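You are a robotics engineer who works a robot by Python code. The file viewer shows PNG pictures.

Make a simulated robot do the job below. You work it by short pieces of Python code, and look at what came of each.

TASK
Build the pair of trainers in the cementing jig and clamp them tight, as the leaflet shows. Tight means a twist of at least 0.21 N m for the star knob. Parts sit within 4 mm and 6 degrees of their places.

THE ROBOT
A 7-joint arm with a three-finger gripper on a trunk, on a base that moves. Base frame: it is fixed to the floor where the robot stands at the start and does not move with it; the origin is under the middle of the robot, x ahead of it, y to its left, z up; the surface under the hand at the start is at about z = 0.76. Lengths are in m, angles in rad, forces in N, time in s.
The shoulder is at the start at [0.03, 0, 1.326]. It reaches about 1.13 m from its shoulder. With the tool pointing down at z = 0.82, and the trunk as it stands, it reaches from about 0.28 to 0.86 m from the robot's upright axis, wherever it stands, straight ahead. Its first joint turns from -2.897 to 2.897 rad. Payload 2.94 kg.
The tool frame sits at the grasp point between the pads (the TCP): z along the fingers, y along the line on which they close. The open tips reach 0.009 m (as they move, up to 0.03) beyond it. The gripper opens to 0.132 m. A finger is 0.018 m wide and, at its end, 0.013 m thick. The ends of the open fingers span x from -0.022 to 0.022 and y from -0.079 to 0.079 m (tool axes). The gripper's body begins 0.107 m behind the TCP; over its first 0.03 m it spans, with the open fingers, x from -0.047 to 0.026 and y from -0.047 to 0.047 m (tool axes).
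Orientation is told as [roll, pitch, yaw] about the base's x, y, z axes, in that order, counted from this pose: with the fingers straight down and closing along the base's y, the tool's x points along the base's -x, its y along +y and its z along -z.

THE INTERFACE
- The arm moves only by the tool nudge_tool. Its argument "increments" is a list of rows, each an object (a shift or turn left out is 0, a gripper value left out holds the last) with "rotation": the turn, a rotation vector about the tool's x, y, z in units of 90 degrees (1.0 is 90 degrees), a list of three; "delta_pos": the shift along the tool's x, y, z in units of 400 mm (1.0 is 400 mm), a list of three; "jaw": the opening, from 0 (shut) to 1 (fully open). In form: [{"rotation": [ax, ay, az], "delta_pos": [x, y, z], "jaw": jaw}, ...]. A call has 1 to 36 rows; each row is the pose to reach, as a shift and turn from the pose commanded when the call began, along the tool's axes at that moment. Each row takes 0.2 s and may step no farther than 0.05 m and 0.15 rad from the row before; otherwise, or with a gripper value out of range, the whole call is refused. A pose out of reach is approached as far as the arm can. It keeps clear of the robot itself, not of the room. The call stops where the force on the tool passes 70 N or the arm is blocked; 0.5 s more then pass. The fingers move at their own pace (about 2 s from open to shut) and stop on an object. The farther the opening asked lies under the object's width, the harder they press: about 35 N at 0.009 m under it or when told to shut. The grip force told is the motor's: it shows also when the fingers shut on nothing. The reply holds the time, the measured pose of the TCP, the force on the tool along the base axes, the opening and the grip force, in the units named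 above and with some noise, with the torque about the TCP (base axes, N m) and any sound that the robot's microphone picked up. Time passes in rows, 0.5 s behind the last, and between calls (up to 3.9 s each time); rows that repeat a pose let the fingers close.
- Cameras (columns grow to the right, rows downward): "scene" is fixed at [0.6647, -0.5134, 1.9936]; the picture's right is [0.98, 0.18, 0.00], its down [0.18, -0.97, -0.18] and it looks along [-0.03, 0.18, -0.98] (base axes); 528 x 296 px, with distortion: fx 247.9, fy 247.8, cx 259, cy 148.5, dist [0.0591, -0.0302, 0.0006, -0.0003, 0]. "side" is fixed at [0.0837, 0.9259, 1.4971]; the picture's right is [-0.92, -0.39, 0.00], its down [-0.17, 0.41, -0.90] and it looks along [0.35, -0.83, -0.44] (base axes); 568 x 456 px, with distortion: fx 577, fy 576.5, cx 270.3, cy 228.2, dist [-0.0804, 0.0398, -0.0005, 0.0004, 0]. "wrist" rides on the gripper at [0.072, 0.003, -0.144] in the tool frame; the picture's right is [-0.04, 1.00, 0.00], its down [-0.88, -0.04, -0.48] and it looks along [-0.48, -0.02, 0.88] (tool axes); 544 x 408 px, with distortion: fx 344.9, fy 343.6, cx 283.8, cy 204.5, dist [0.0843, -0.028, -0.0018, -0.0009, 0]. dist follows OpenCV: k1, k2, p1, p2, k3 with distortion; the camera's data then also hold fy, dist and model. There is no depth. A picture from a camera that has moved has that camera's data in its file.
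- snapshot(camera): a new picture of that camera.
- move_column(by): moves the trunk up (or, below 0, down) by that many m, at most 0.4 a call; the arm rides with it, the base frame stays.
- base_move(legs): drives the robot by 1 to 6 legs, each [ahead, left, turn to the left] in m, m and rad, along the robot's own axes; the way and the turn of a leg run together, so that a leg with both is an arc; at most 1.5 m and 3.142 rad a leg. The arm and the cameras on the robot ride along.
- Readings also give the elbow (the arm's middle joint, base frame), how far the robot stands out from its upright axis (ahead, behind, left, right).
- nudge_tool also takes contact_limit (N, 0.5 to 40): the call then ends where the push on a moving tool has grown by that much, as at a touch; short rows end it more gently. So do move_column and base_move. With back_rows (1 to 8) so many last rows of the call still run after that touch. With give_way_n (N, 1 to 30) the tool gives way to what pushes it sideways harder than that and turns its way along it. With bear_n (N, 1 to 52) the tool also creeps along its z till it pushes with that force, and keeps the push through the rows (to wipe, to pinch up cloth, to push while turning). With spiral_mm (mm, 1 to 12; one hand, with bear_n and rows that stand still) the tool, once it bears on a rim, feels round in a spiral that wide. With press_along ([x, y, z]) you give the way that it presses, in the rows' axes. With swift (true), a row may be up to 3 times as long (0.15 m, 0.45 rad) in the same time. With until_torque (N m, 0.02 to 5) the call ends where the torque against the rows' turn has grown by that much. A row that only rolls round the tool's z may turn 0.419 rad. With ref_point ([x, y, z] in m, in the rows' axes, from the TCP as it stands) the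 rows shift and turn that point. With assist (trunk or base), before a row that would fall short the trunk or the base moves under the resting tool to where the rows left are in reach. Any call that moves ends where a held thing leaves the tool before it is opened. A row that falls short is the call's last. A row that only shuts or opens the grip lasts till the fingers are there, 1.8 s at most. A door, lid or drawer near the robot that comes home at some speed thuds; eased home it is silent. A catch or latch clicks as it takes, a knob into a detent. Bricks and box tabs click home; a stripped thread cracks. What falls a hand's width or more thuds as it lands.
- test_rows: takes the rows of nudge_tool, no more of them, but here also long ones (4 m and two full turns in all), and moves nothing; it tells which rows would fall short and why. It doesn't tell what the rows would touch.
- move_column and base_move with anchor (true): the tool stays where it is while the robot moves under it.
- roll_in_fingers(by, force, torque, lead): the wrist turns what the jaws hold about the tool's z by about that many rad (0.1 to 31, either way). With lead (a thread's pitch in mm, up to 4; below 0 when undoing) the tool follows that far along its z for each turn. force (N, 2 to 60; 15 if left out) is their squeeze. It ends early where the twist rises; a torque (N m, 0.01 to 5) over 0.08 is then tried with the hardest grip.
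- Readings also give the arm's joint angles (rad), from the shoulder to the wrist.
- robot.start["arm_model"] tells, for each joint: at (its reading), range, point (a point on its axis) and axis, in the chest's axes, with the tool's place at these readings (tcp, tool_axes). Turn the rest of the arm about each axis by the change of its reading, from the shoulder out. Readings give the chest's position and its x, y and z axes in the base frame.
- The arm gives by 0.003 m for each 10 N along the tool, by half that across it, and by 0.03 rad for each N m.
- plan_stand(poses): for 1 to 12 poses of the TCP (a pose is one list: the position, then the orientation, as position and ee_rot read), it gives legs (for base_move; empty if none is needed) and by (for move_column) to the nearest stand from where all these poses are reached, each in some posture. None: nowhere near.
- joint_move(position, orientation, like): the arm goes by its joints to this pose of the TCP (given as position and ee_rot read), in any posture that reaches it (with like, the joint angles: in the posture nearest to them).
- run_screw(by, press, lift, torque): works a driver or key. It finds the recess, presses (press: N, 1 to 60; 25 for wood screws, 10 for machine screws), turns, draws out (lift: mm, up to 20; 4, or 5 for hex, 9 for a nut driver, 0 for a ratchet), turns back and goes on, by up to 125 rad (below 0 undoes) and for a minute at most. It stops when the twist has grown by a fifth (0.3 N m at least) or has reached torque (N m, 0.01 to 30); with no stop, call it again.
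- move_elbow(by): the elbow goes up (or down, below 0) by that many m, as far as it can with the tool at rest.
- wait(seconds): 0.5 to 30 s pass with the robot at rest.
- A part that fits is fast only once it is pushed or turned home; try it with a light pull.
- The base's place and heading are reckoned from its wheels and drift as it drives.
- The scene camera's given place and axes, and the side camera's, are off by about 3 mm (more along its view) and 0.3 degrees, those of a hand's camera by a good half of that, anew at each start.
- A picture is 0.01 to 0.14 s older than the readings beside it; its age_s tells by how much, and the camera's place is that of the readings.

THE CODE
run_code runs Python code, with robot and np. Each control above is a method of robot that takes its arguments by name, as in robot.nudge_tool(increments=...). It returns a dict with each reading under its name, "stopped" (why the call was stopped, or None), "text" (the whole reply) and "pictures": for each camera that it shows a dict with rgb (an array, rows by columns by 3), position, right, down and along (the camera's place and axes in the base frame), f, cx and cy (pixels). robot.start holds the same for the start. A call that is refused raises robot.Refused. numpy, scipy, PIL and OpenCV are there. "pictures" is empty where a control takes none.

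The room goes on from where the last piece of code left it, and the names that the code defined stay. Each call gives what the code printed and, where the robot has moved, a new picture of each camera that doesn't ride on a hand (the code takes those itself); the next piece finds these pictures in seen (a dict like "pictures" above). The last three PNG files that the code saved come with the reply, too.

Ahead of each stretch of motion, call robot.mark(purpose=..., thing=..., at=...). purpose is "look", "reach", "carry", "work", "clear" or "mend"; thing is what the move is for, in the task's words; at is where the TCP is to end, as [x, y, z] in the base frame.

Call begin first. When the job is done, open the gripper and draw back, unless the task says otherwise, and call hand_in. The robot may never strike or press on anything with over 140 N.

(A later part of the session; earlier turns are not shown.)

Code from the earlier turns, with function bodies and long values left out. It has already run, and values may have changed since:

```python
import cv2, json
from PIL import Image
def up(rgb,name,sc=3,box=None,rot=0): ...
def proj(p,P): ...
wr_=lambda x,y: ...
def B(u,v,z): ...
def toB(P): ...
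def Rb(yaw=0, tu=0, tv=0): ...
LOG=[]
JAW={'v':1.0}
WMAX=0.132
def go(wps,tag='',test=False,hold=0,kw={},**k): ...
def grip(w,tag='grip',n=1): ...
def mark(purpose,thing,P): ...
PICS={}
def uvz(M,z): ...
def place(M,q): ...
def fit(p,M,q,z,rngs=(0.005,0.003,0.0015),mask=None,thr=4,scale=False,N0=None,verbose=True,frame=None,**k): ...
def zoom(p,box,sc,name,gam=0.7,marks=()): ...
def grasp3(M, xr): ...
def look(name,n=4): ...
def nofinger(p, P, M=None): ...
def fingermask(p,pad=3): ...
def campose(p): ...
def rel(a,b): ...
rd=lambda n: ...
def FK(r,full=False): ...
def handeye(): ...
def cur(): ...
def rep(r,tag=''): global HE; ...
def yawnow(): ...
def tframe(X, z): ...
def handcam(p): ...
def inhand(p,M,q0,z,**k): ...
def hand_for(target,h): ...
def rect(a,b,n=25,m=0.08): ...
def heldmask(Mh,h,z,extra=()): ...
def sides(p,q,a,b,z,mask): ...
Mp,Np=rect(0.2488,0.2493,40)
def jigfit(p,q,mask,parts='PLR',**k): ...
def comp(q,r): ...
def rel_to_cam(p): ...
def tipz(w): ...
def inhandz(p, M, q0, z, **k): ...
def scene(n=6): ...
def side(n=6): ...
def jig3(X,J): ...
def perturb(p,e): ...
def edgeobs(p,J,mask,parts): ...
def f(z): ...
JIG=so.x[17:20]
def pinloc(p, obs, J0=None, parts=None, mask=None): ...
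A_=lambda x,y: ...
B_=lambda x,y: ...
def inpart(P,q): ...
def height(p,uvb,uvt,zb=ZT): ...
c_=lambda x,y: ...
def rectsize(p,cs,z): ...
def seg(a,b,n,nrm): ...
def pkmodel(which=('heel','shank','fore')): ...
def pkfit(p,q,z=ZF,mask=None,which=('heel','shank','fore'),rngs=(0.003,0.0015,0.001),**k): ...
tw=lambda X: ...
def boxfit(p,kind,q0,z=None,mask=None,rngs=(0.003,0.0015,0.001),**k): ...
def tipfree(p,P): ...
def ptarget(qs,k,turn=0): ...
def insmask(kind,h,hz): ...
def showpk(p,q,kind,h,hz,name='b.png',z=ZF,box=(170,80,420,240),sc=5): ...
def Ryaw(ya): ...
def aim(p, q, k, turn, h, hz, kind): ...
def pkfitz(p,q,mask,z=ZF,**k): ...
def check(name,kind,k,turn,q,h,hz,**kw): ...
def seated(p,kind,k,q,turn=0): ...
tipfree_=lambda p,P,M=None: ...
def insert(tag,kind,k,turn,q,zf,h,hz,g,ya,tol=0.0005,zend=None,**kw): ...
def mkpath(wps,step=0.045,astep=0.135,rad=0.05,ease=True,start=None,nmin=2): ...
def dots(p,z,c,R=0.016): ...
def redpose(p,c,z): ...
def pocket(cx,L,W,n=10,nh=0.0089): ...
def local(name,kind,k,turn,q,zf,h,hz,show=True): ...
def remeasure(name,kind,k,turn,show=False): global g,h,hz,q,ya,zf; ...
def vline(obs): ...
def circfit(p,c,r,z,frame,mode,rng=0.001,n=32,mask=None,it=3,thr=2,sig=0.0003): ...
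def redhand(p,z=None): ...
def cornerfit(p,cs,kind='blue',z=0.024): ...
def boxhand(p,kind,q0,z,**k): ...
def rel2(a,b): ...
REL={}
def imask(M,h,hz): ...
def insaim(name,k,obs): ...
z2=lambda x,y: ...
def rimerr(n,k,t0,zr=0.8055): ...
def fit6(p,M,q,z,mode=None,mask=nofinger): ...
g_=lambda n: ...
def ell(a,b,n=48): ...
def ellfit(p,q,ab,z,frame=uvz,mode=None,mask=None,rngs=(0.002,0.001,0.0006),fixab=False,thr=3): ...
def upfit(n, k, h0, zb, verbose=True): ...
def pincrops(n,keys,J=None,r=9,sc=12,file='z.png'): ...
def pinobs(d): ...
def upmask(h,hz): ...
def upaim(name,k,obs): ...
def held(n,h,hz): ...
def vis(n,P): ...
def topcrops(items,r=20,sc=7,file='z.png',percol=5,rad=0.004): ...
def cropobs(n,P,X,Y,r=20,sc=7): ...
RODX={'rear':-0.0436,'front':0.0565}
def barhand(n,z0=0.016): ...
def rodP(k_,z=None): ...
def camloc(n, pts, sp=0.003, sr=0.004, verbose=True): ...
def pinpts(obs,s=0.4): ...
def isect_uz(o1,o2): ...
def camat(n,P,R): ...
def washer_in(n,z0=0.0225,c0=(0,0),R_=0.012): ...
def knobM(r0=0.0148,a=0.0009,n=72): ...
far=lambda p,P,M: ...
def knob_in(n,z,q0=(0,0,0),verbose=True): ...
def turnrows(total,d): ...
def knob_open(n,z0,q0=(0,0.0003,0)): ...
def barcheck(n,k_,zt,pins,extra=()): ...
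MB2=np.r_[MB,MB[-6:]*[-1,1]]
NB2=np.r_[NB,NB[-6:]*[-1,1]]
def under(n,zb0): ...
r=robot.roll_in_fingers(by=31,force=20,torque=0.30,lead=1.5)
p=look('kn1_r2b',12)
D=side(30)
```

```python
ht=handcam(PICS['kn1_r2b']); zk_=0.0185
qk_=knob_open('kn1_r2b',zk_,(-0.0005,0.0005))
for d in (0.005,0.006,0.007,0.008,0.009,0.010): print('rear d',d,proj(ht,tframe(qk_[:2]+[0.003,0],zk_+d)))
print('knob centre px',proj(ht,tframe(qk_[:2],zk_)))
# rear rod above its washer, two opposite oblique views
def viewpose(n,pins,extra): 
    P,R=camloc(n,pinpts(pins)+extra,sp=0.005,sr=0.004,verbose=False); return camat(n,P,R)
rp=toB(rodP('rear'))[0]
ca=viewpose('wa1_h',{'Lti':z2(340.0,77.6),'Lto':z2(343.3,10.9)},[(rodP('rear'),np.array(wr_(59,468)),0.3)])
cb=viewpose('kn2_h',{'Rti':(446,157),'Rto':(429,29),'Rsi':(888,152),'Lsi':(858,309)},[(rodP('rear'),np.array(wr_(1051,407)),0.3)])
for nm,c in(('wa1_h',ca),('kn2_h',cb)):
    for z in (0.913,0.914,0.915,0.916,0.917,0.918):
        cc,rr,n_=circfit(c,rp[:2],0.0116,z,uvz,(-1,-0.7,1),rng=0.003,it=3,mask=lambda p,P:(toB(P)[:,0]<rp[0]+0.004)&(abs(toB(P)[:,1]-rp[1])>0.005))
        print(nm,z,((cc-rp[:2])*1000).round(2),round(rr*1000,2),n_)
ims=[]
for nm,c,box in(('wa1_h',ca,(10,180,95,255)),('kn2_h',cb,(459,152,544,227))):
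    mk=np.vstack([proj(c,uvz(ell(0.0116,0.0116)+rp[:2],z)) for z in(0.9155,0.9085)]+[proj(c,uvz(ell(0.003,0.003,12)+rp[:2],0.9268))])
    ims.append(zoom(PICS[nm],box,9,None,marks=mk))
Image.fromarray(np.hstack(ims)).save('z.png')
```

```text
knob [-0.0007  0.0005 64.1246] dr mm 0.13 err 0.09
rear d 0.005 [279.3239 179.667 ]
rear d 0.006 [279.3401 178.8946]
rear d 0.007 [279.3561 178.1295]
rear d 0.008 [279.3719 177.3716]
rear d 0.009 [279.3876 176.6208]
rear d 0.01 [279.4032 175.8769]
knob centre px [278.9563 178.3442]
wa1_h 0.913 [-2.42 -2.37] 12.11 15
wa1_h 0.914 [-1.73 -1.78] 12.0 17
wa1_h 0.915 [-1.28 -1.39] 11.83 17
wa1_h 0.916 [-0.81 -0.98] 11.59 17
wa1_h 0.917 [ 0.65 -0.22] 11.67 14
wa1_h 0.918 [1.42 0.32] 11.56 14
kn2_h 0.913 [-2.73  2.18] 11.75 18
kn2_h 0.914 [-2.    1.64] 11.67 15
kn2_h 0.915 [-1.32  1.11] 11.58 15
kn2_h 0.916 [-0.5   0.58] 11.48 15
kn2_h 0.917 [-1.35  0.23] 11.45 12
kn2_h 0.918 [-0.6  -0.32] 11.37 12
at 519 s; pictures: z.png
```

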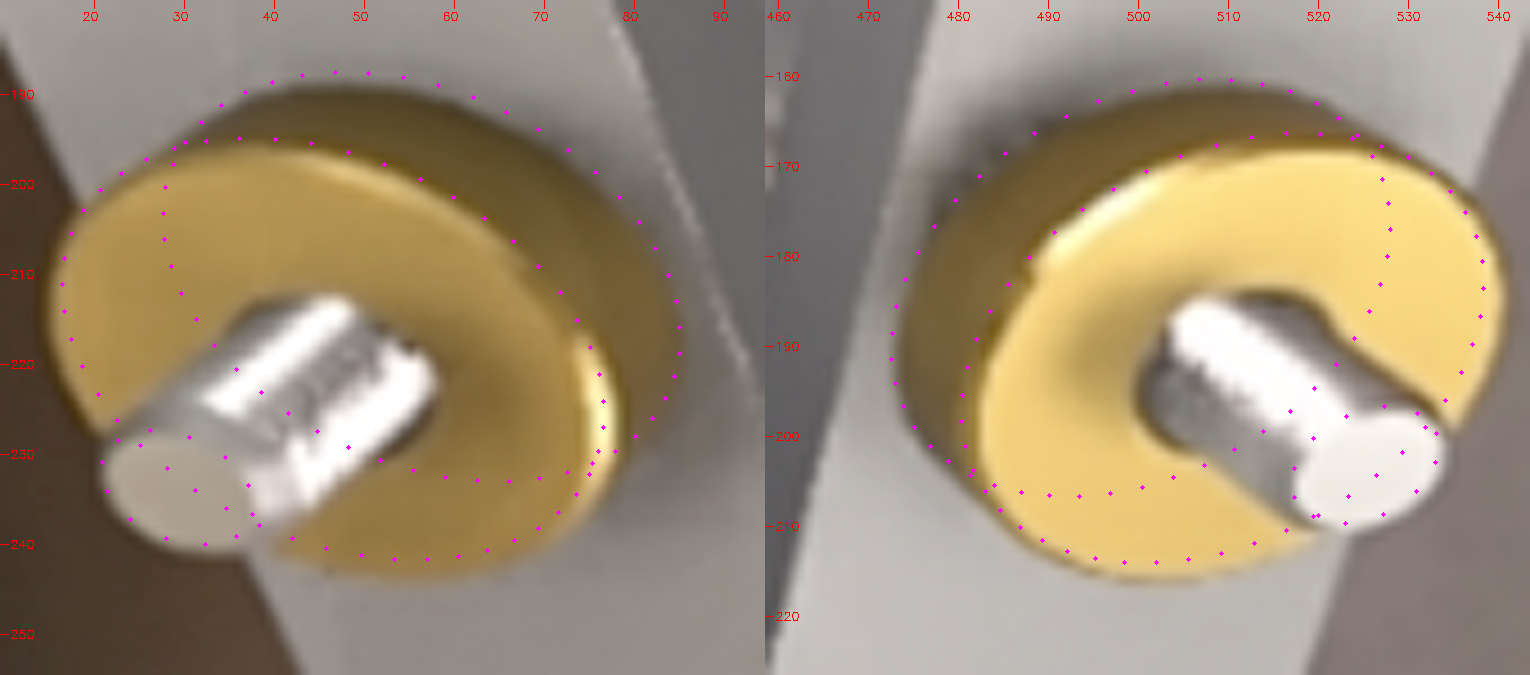

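```python
pins={'Lho':(501,50),'Lhi':(564,130),'Rhi':(504,256),'Rho':(417,244),'Lfo':(896,95)}
pincrops('kn1_r2b',['Lho','Lhi','Rhi','Rho','Lfo'],file='a.png',r=12,sc=10)
P,R=camloc('kn1_r2b',pinpts(pins,0.6)+[(jig3([RODX['rear'],0,0.9268+0.0082],JIG),np.array([278.96,178.34]),0.5)],sp=0.005,sr=0.004); c=camat('kn1_r2b',P,R)
for k_,zt in(('rear',0.909),('front',0.850)):
    rp=toB(rodP(k_))[0]
    q=fit(c,MB2,np.r_[rp[:2],JIG[2]+90],zt,N0=NB2,mask=lambda p,P,M:nofinger(p,P)&(abs(M[:,0])>0.03),rngs=(0.003,0.0015,0.001)); print(k_,'bar rel jig',rel2(JIG,q))
# both last tops from two opposite views at the front rod
for n,pn,ex in(('bar1_h',{'Lti':(683,157),'Lto':(689,24),'Rsi':(273,345),'Lsi':(228,191)},(57,476)),):
    cc=viewpose(n,pn,[(rodP('rear'),np.array(wr_(*ex)),0.5)])
    for z in(0.888,0.890,0.892):
        for k_,sg in(('L',1),('R',-1)):
            t=comp(comp(JIG,REL[k_]),[-0.0438,0.0013*sg,0]); print(n,k_,z,'expect',t[:2],end='')
            ellfit(cc,t,[0.0287,0.0122],z,mode=(0,-1,0) ,mask=lambda p,P,M:nofinger(p,P)&(proj(p,P)[:,0]>3),fixab=True)
ht=handcam(PICS['kn2_r2']); q=knob_open('kn2_r2',0.021,(-0.001,0.001))
for d in (0.006,0.007,0.008,0.009,0.010): print('front d',d,proj(ht,tframe(q[:2]+[0.003,0],0.021+d)))
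zoom(PICS['kn2_r2'],(265,162,295,192),25,'z.png',gam=0.4)
```

```text
shift mm [-9.81 37.08 66.93] rot [-0.0976  0.0449 -0.0595] res [ 51.5 -26.5 -27.5 -25.1 -28.3  -1.1  26.   54.5 -30.1  16.7   4.8  -4.6] sd mm [0.5  0.73 0.9 ]
  fit [ 0.45   -0.1782 87.0901] n 19 inl 19 rms 0.14
rear bar rel jig [-0.0424 -0.0004 87.5466]
  fit [ 0.5477 -0.1798 86.4933] n 9 inl 9 rms 0.32
front bar rel jig [ 0.0553 -0.0012 86.9497]
bar1_h L 0.888 expect [ 0.4481 -0.1155]  ell [ 0.4473 -0.1165  0.249   0.0287  0.0122] n 37 rms 0.11
bar1_h R 0.888 expect [ 0.4464 -0.2398]  ell [ 0.4447 -0.2425  0.7726  0.0287  0.0122] n 35 rms 0.05
bar1_h L 0.89 expect [ 0.4481 -0.1155]  ell [ 0.4482 -0.1162 -0.358   0.0287  0.0122] n 37 rms 0.14
bar1_h R 0.89 expect [ 0.4464 -0.2398]  ell [ 0.4463 -0.2413 -0.5361  0.0287  0.0122] n 33 rms 0.05
bar1_h L 0.892 expect [ 0.4481 -0.1155]  ell [ 0.4491 -0.1159 -0.9948  0.0287  0.0122] n 37 rms 0.13
bar1_h R 0.892 expect [ 0.4464 -0.2398]  ell [ 0.448  -0.2397 -0.9859  0.0287  0.0122] n 33 rms 0.06
  knob [-0.0009  0.0011 66.1882] dr mm 0.41 err 0.06
front d 0.006 [280.4487 176.6113]
front d 0.007 [280.4593 175.8653]
front d 0.008 [280.4699 175.1263]
front d 0.009 [280.4803 174.394 ]
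front d 0.01 [280.4906 173.6685]
at 519 s; pictures: a.png, z.png
```

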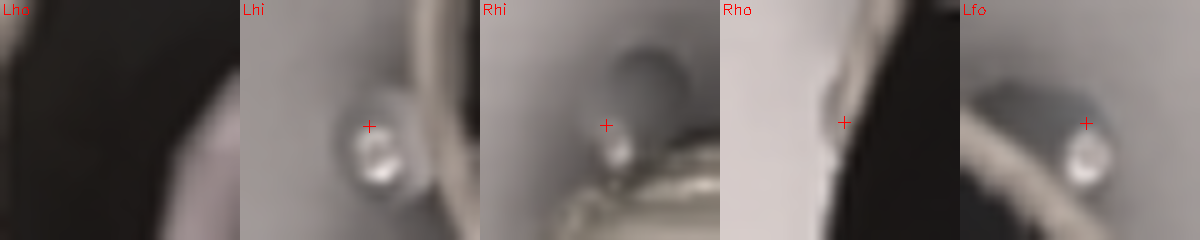

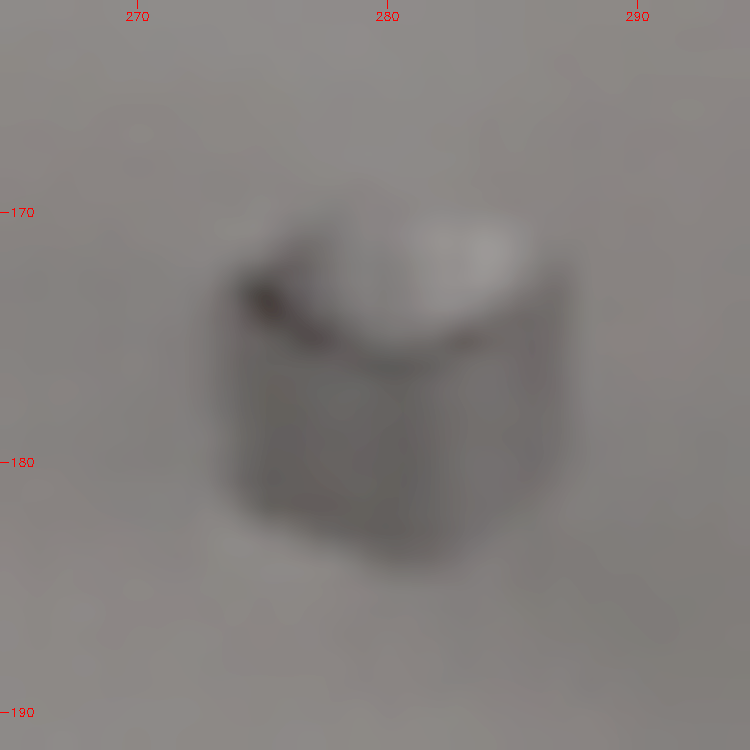

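```python
pins={'Lhi':(501,51),'Lsi':(564,130),'Rhi':(416,246),'Rsi':(504,256),'Lfo':(896,95)}
P,R=camloc('kn1_r2b',pinpts(pins,0.6)+[(jig3([RODX['rear'],0,0.9268+0.0082],JIG),np.array([278.96,178.34]),0.5)],sp=0.005,sr=0.004); c=camat('kn1_r2b',P,R)
im=cv2.resize((255*(PICS['kn1_r2b']['rgb']/255.)**0.8).astype(np.uint8),None,fx=2.5,fy=2.5,interpolation=cv2.INTER_CUBIC)
dr=[(place(Mp,JIG),0.772)]
for k_,zt in(('rear',0.909),('front',0.850)):
    rp=toB(rodP(k_))[0]
    q=fit(c,MB2,np.r_[rp[:2],JIG[2]+90],zt,N0=NB2,mask=lambda p,P,M:nofinger(p,P)&(abs(M[:,0])>0.03),rngs=(0.003,0.0015,0.001)); print(k_,'bar rel jig',rel2(JIG,q)); dr.append((place(MB2,q),zt))
for k_,sg in(('L',1),('R',-1)): dr.append((place(ell(0.0287,0.0122),comp(comp(JIG,REL[k_]),[-0.0438,0.0013*sg,0])),0.8905))
for X,z in dr:
    for a in proj(c,uvz(X,z)): cv2.circle(im,(int((a[0]+0.5)*2.5),int((a[1]+0.5)*2.5)),1,(255,0,255),-1)
Image.fromarray(im).save('z.png')
```

```text
shift mm [-1.57  2.22  0.92] rot [-0.0098 -0.001   0.0048] res [-0.1 -0.9  0.2  3.9 -0.3 -0.1 -1.4  0.8  0.6 -1.3  0.4 -1.2] sd mm [0.27 0.47 0.83]
  fit [ 0.4488 -0.1773 89.6116] n 35 inl 35 rms 0.16
rear bar rel jig [-0.0435  0.0005 90.068 ]
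  fit [ 0.549  -0.1786 88.7296] n 27 inl 27 rms 0.27
front bar rel jig [ 0.0566 -0.     89.186 ]
at 519 s; pictures: z.png
```

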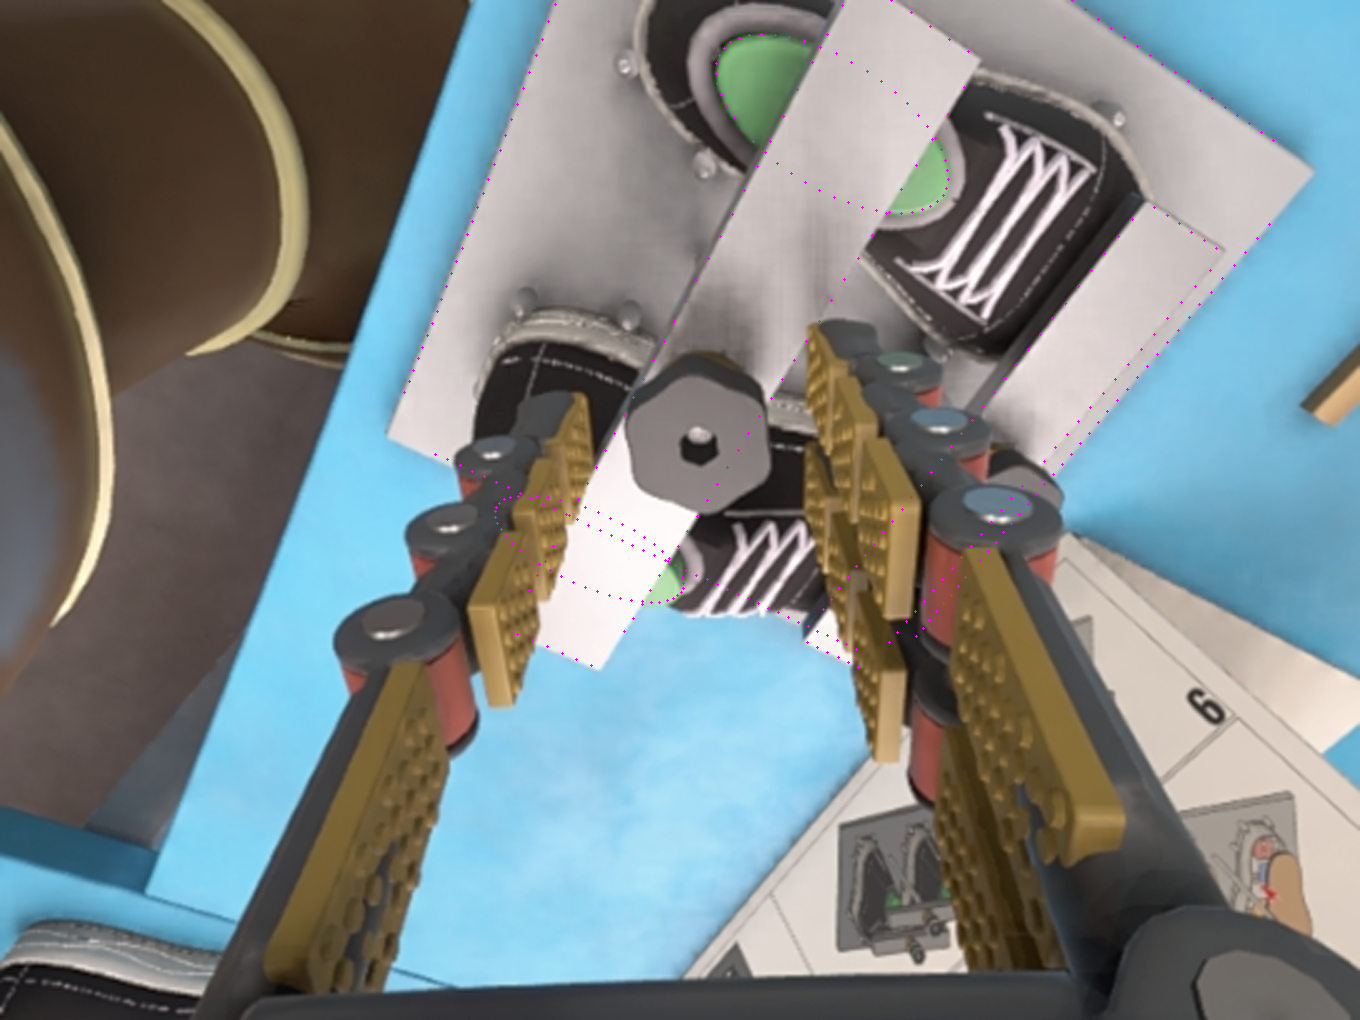

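```python
P0=toB(cur()[0]); g=np.array([0.5508,-0.1822])
mark('reach','star knob',B(g[0],g[1],0.895))
go([(B(P0[0],P0[1],0.985),None,0.044),(B(g[0],g[1],0.975),Rb(-65.7),0.043),(B(g[0],g[1],0.8955),Rb(-65.7),0.042)],'chk_d',rad=[0.015,0.03],step=0.03,hold=1)
p=look('chk_d'); up((255*(p['rgb']/255.)**0.7).astype(np.uint8),'w.png',2); q=knob_open('chk_d',0.019,(0,0))
```

```text
chk_d t=521.8 uvz [ 0.5509 -0.1832  0.8947] yaw -65.58 zax [-0.0006 -0.0033] F [ 0.2  0.1 -0.2] T [ 0.03 -0.    0.06] w 0.043 ff 0.1 stop None
  knob [-0.0017  0.0017 -0.1682] dr mm 0.50 err 0.06
at 522 s; pictures: scene, side, w.png
```

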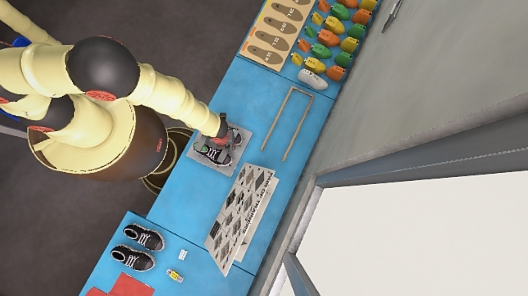

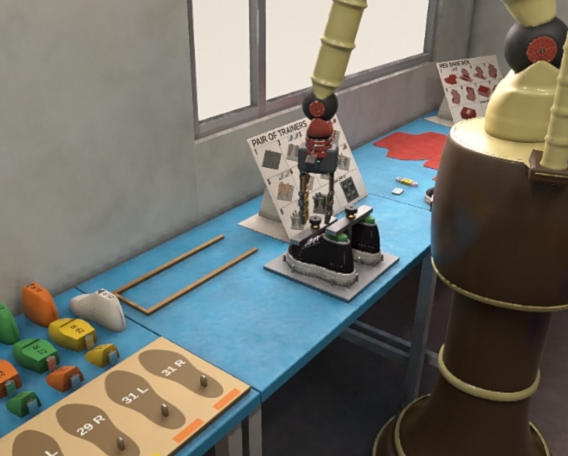

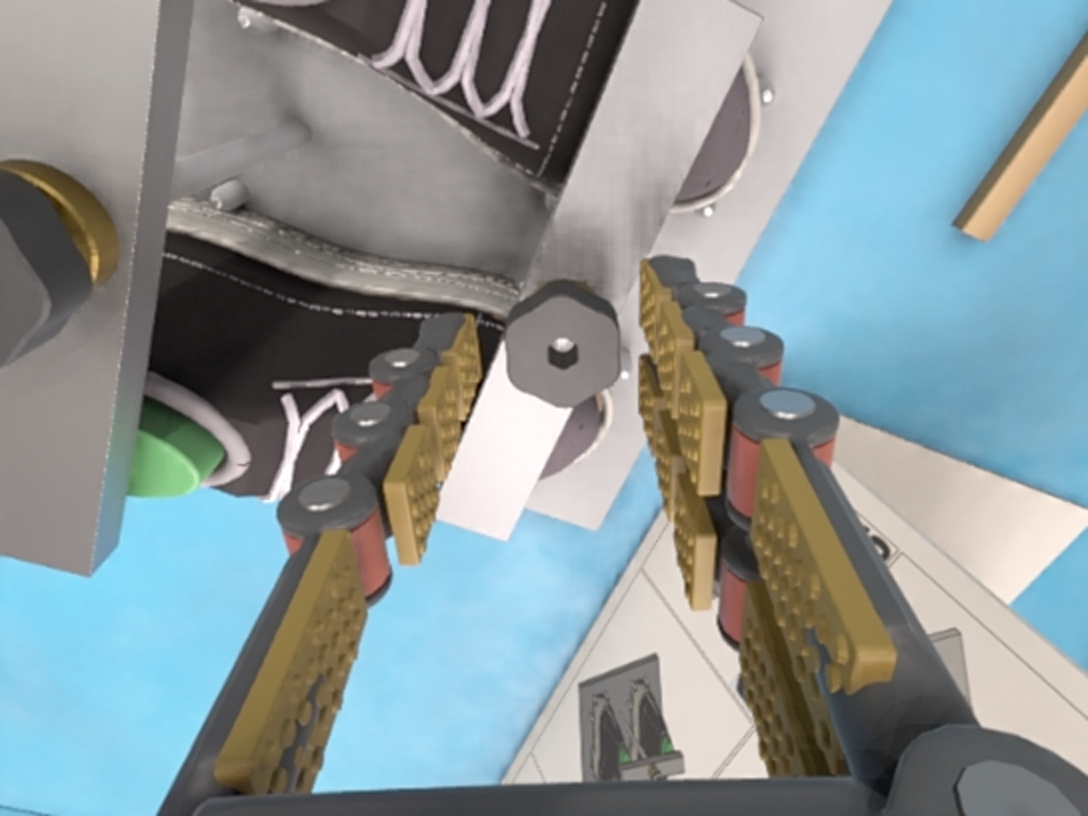

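```python
mark('work','star knob',cur()[0])
dp=[0.0014/0.4,0.0009/0.4,0]; j=0.016/WMAX
r=robot.nudge_tool(increments=[{'delta_pos':dp,'jaw':0.036/WMAX},{'delta_pos':dp,'jaw':0.034/WMAX},{'delta_pos':dp,'jaw':j}]); JAW['v']=j; rep(r,'chk_g')
look('chk_g'); y0=yawnow(); q0=knob_open('chk_g',0.019,(0,0.0007))
r=robot.nudge_tool(increments=turnrows(0.6,0.025),until_torque=0.28); rep(r,'chk_t'); print(r['text'])
p=look('chk_t'); up((255*(p['rgb']/255.)**0.7).astype(np.uint8),'w.png',2); y1=yawnow(); q1=knob_open('chk_t',0.019,(0,0.0007)); print('hand turned',y1-y0,'knob in hand',q0[2],q1[2])
```

```text
chk_g t=523.3 uvz [ 0.5499 -0.1825  0.8945] yaw -65.57 zax [ 0.0039 -0.0025] F [-0.7 -3.8  1.2] T [-0.04  0.01  0.03] w 0.0308 ff 34.3 stop None
    ['mean force: [-1.36, -1.53, 0.87]']
  knob [-0.0001  0.0007 -0.6449] dr mm 0.18 err 0.13
chk_t t=524.2 uvz [ 0.5499 -0.1823  0.8951] yaw -66.71 zax [-0.0026  0.001 ] F [-1.9 -1.4  0.8] T [-0.01 -0.03 -0.2 ] w 0.0308 ff 34.1 stop stopped in row 3: the torque grew by the amount asked; the commanded pose is now the measured one
    ['stopped in row 3: the torque grew by the amount asked; the commanded pose is now the measured one']
t: 524.2
position: [0.4838, -0.3185, 0.8947]
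ee_rot: [-0.002, 0.001, -1.426]
contact_force: [-2.2, -0.9, 0.8]
wrist_torque: [-0.02, -0.03, -0.2]
grip_width: 0.0308
finger_force: 34.1
joint angles: [-0.141, 0.36, 0.892, 1.648, 0.014, 0.241, 1.559]
elbow: [0.3425, -0.3396, 1.5567]
joints allow a turn about the tool's z of: [1.396, -4.538]
trunk travel left (down, up): [-0.38, 0.16]
robot x, y, heading: [0.0106, -0.3826, 0.008]
stands out: [0.527, 0.288, 0.27, 0.27]
chest position: [0.0169, -0.3832, 1.3146]
chest axes: [[1.0, 0.0056, -0.0044], [-0.0056, 1.0, -0.0015], [0.0044, 0.0015, 1.0]]
stopped in row 3: the torque grew by the amount asked; the commanded pose is now the measured one
  knob [ 0.0002  0.0009 60.2633] dr mm 0.07 err 0.13
hand turned -1.1433813759651485 knob in hand -0.6448750389525008 60.26332821486935
at 524 s; pictures: scene, side, w.png
```

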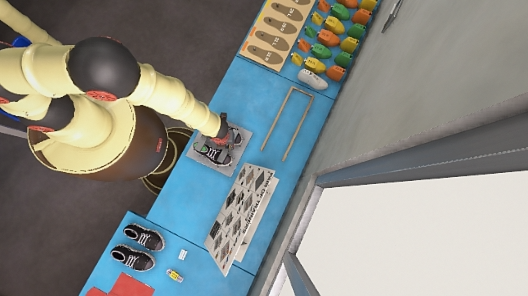

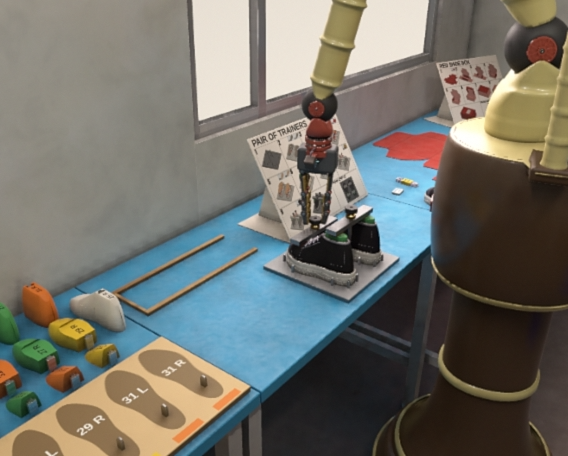

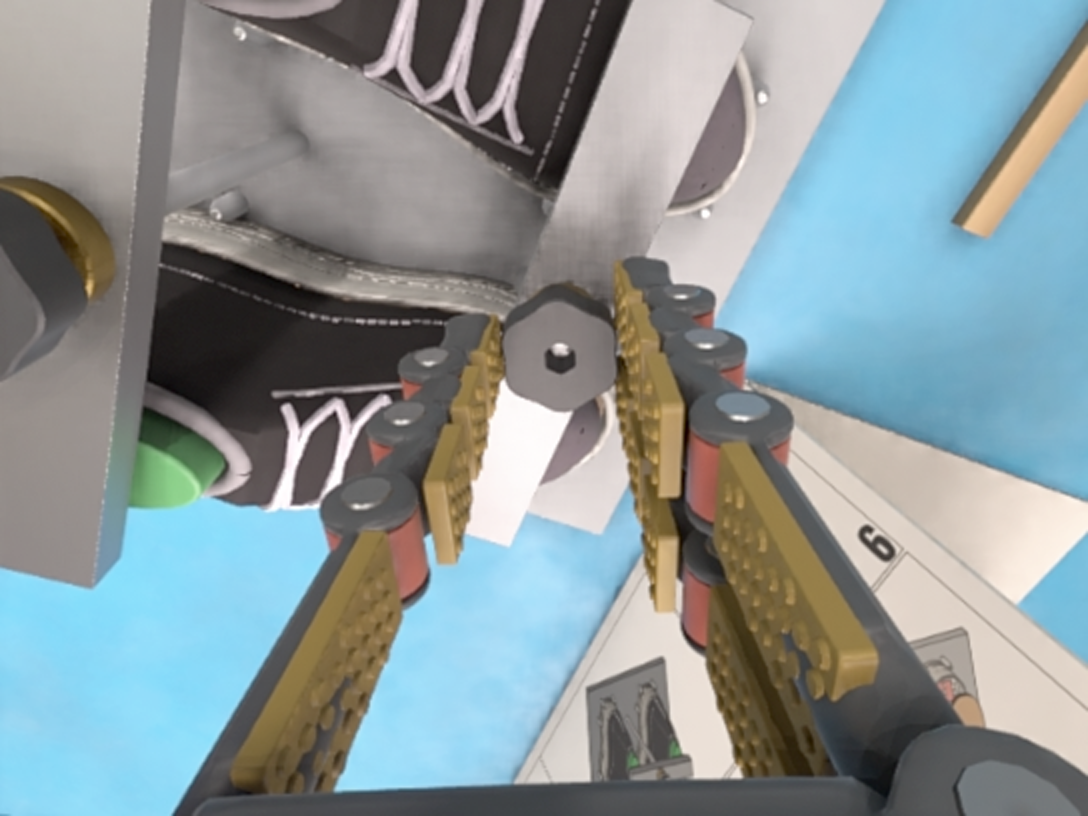

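```python
P0=toB(cur()[0]); mark('clear','star knob',B(0.44,-0.36,1.08))
grip(0.05,'chk_o')
p=look('chk_o',8); q2=knob_open('chk_o',0.019,(0,0.0007))
def bar_angle(n):
    ht=handcam(PICS[n]); q=fit(ht,MB2,[0,0.001,-(yawnow()+90.8)],0.019+0.025,N0=NB2,frame=tframe,mask=lambda p,P,M:nofinger(p,P)&(abs(M[:,0])>0.025),rngs=(0.004,0.002,0.001),verbose=False); return q[2]
for n in('chk_d','chk_o'):
    a=knob_open(n,0.019,(0,0.0007))[2]; b=bar_angle(n); print(n,'knob minus bar angle',((a-b+30)%60-30).round(2))
```

```text
chk_o t=525.1 uvz [ 0.5516 -0.1832  0.896 ] yaw -66.16 zax [-0.0011  0.0002] F [ 0.1  0.7 -0.2] T [-0.02  0.01 -0.04] w 0.0494 ff 0.1 stop None
    ['mean force: [-0.51, 0.14, -0.41]']
  knob [-0.0011  0.0005 60.1548] dr mm 0.46 err 0.08
  knob [-0.0017  0.0017 -0.3658] dr mm 0.50 err 0.07
chk_d knob minus bar angle 25.26
  knob [-0.0011  0.0005 60.1548] dr mm 0.46 err 0.08
chk_o knob minus bar angle 25.11
at 525 s; pictures: scene, side
```

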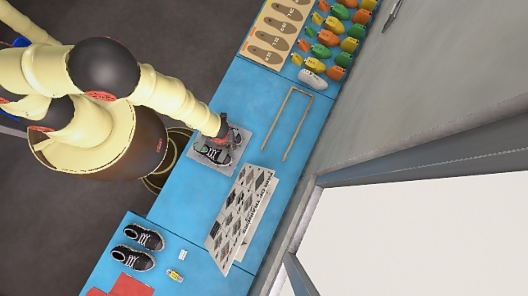

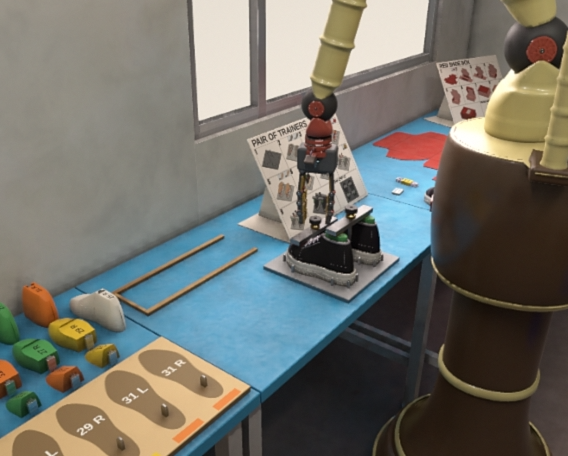

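```python
P0=toB(cur()[0]); mark('clear','star knob',B(0.50,-0.23,1.13))
go([(B(P0[0],P0[1],1.01),None,0.055),(B(0.50,-0.23,1.13),None,0.132)],'final',rad=0.04,step=0.03)
p=look('final',8); up((255*(p['rgb']/255.)**0.75).astype(np.uint8),'w.png',2)
S=scene(8); D=side(8)
up(S['rgb'],'s.png',3); zoom(D,(230,170,420,320),6,'d.png',gam=0.65)
```

```text
final t=528.4 uvz [ 0.499  -0.2288  1.1291] yaw -66.26 zax [-0.0021  0.0034] F [-0.6 -0.1 -0.4] T [-0.03  0.02  0.02] w 0.1312 ff 0.0 stop None
at 528 s; pictures: scene, side, w.png, s.png, d.png
```

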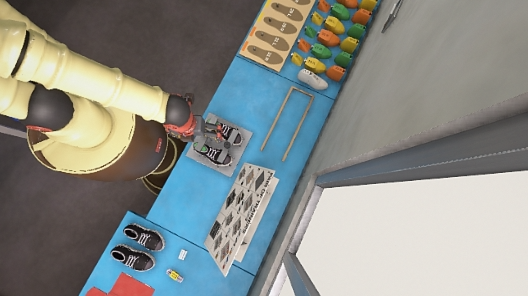

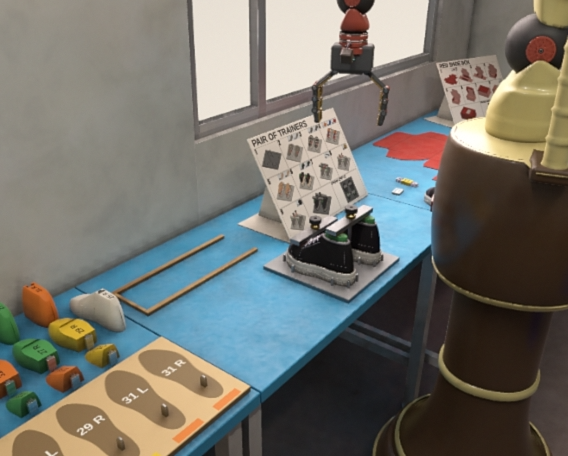

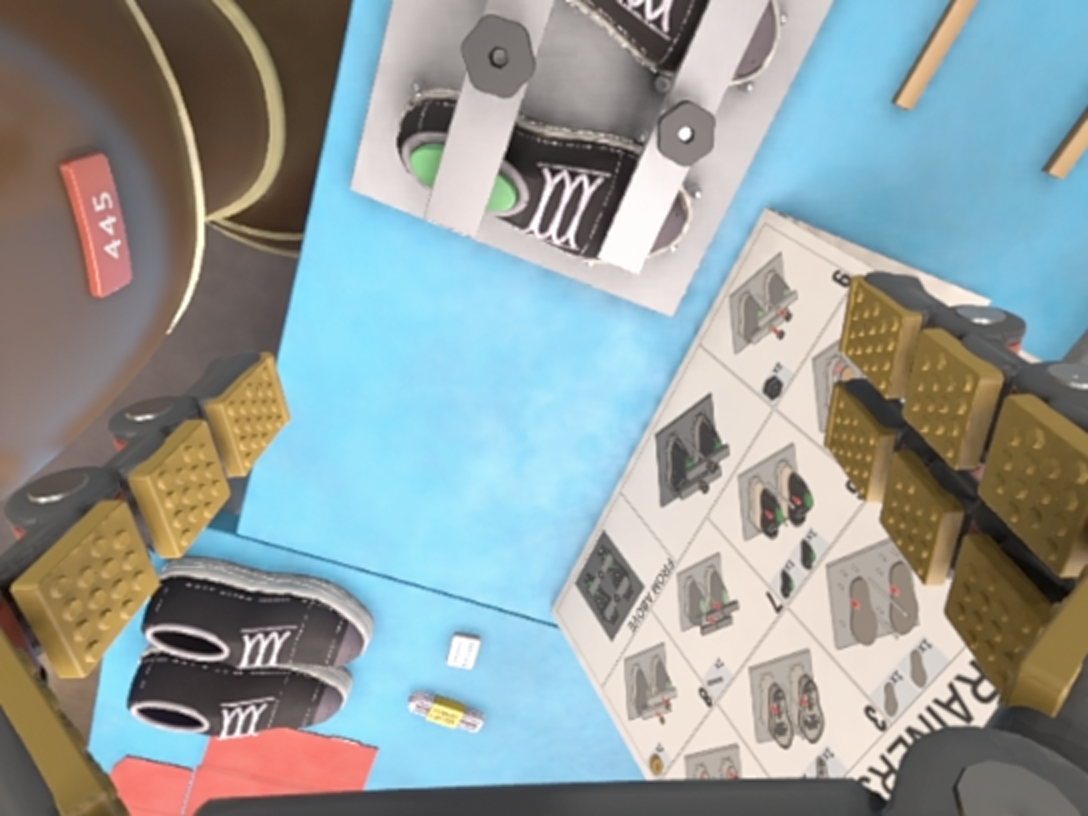

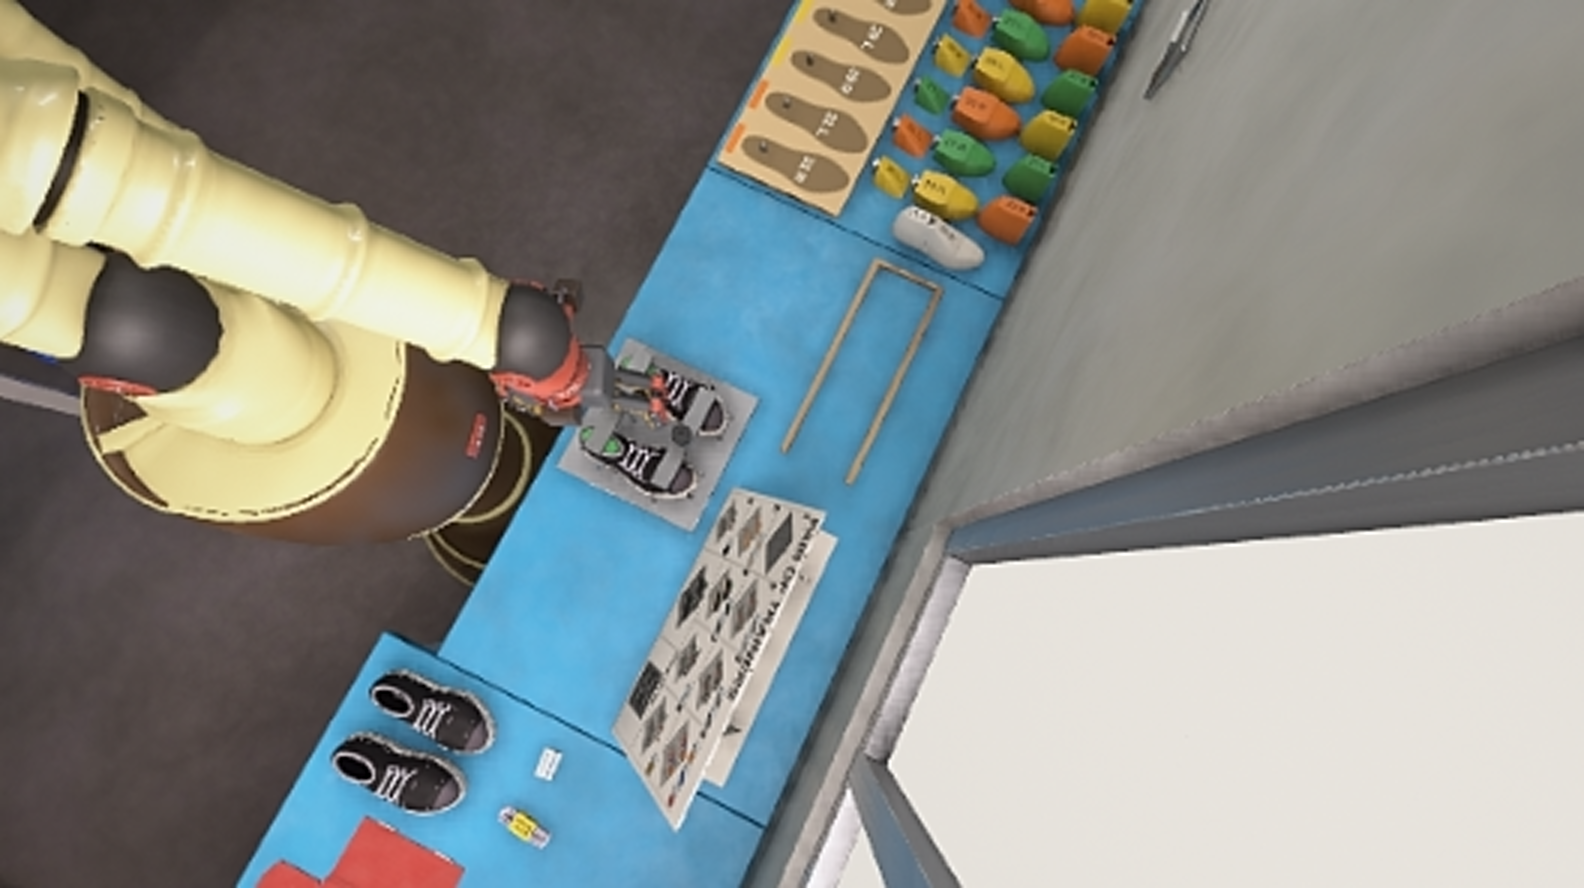

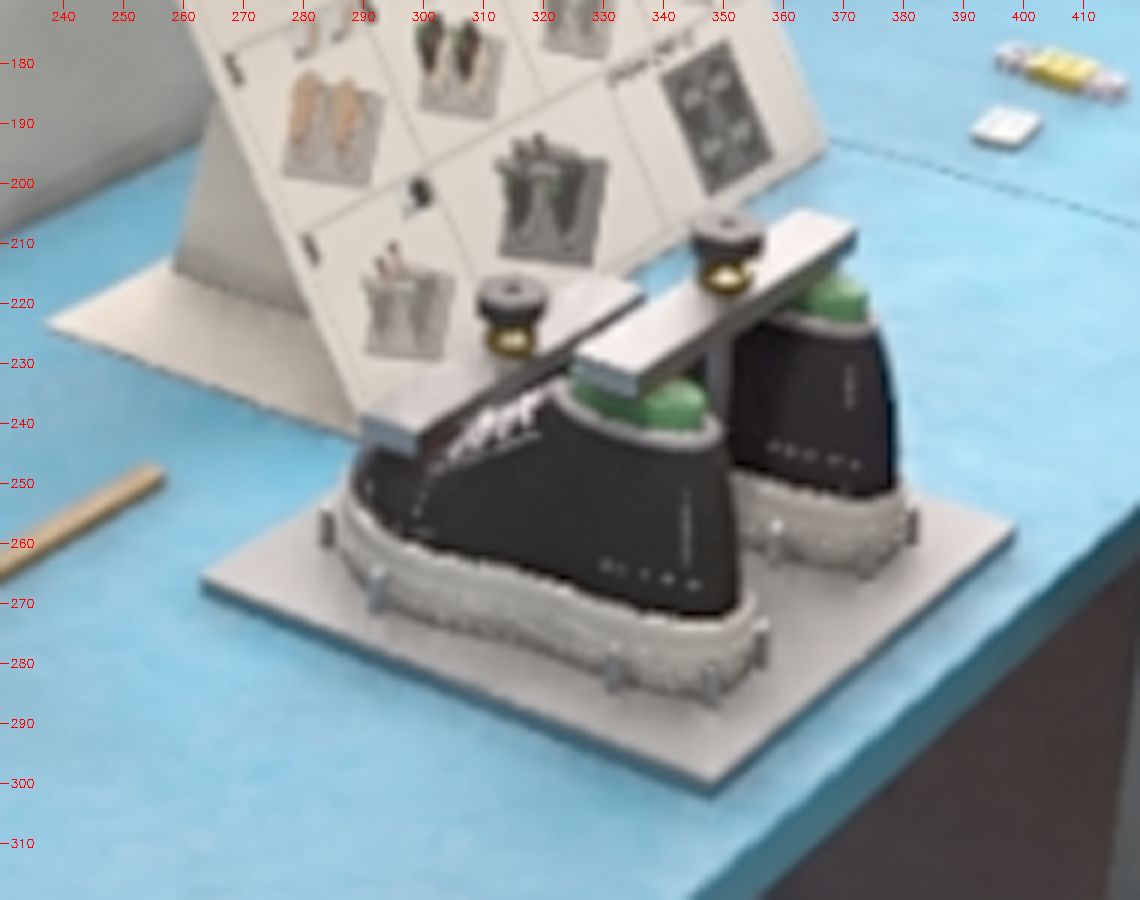

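```python
a=PICS['S0']['rgb'].astype(float); b=S['rgb'].astype(float); b*=np.median(a[150:290,330:380],(0,1))/np.median(b[150:290,330:380],(0,1))
d1=np.clip(np.abs(a-b)*3,0,255).astype(np.uint8)
Image.fromarray(cv2.resize(np.vstack([PICS['S0']['rgb'][:,:400],d1[:,:400]]),None,fx=2.2,fy=2.2,interpolation=cv2.INTER_CUBIC)).save('a.png')
a=PICS['D0']['rgb'].astype(float); b=D['rgb'].astype(float); b*=np.median(a[20:150,20:150],(0,1))/np.median(b[20:150,20:150],(0,1))
Image.fromarray(cv2.resize(np.hstack([PICS['D0']['rgb'],np.clip(np.abs(a-b)*3,0,255).astype(np.uint8)]),None,fx=1.4,fy=1.4)).save('b.png')
print([ (t,r['stopped']) for t,r in LOG if r.get('stopped') and 'as was asked' not in r['stopped'] and 'asked' not in r['stopped']])
print(max((np.linalg.norm(r['contact_force']),t) for t,r in LOG))
```

```text
[]
(np.float64(14.67310464761974), 'kn2_d')
at 528 s; pictures: a.png, b.png
```

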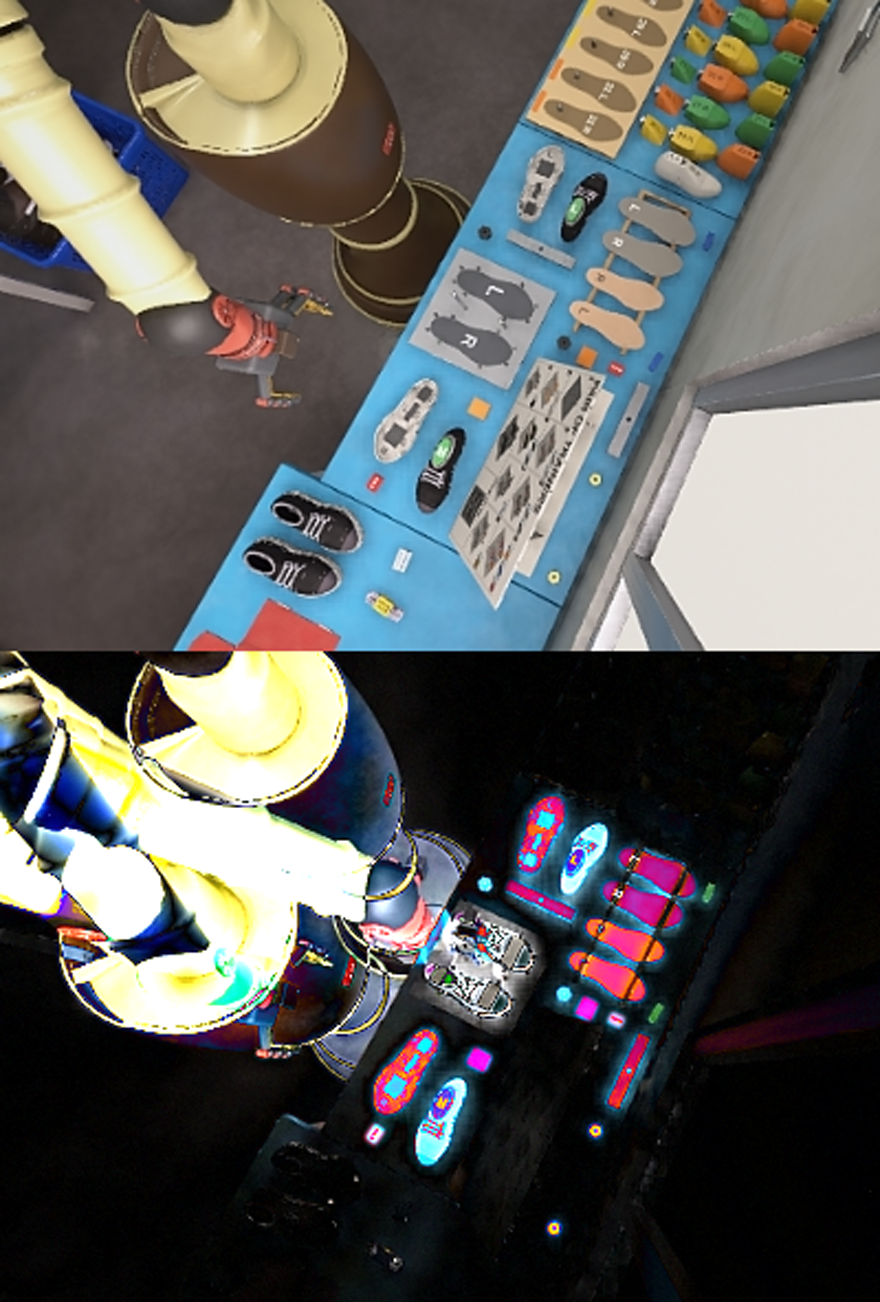

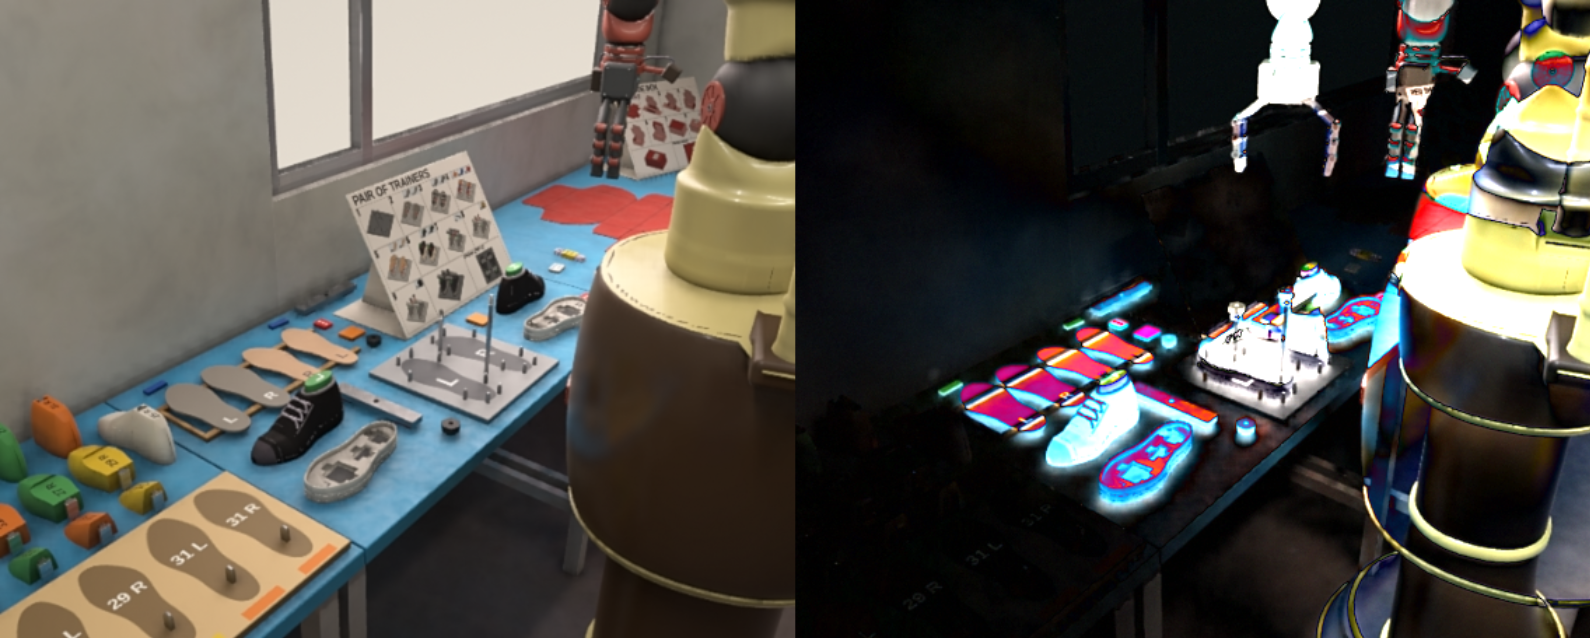

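Request:
hand_in()

```text
Handed in.
```

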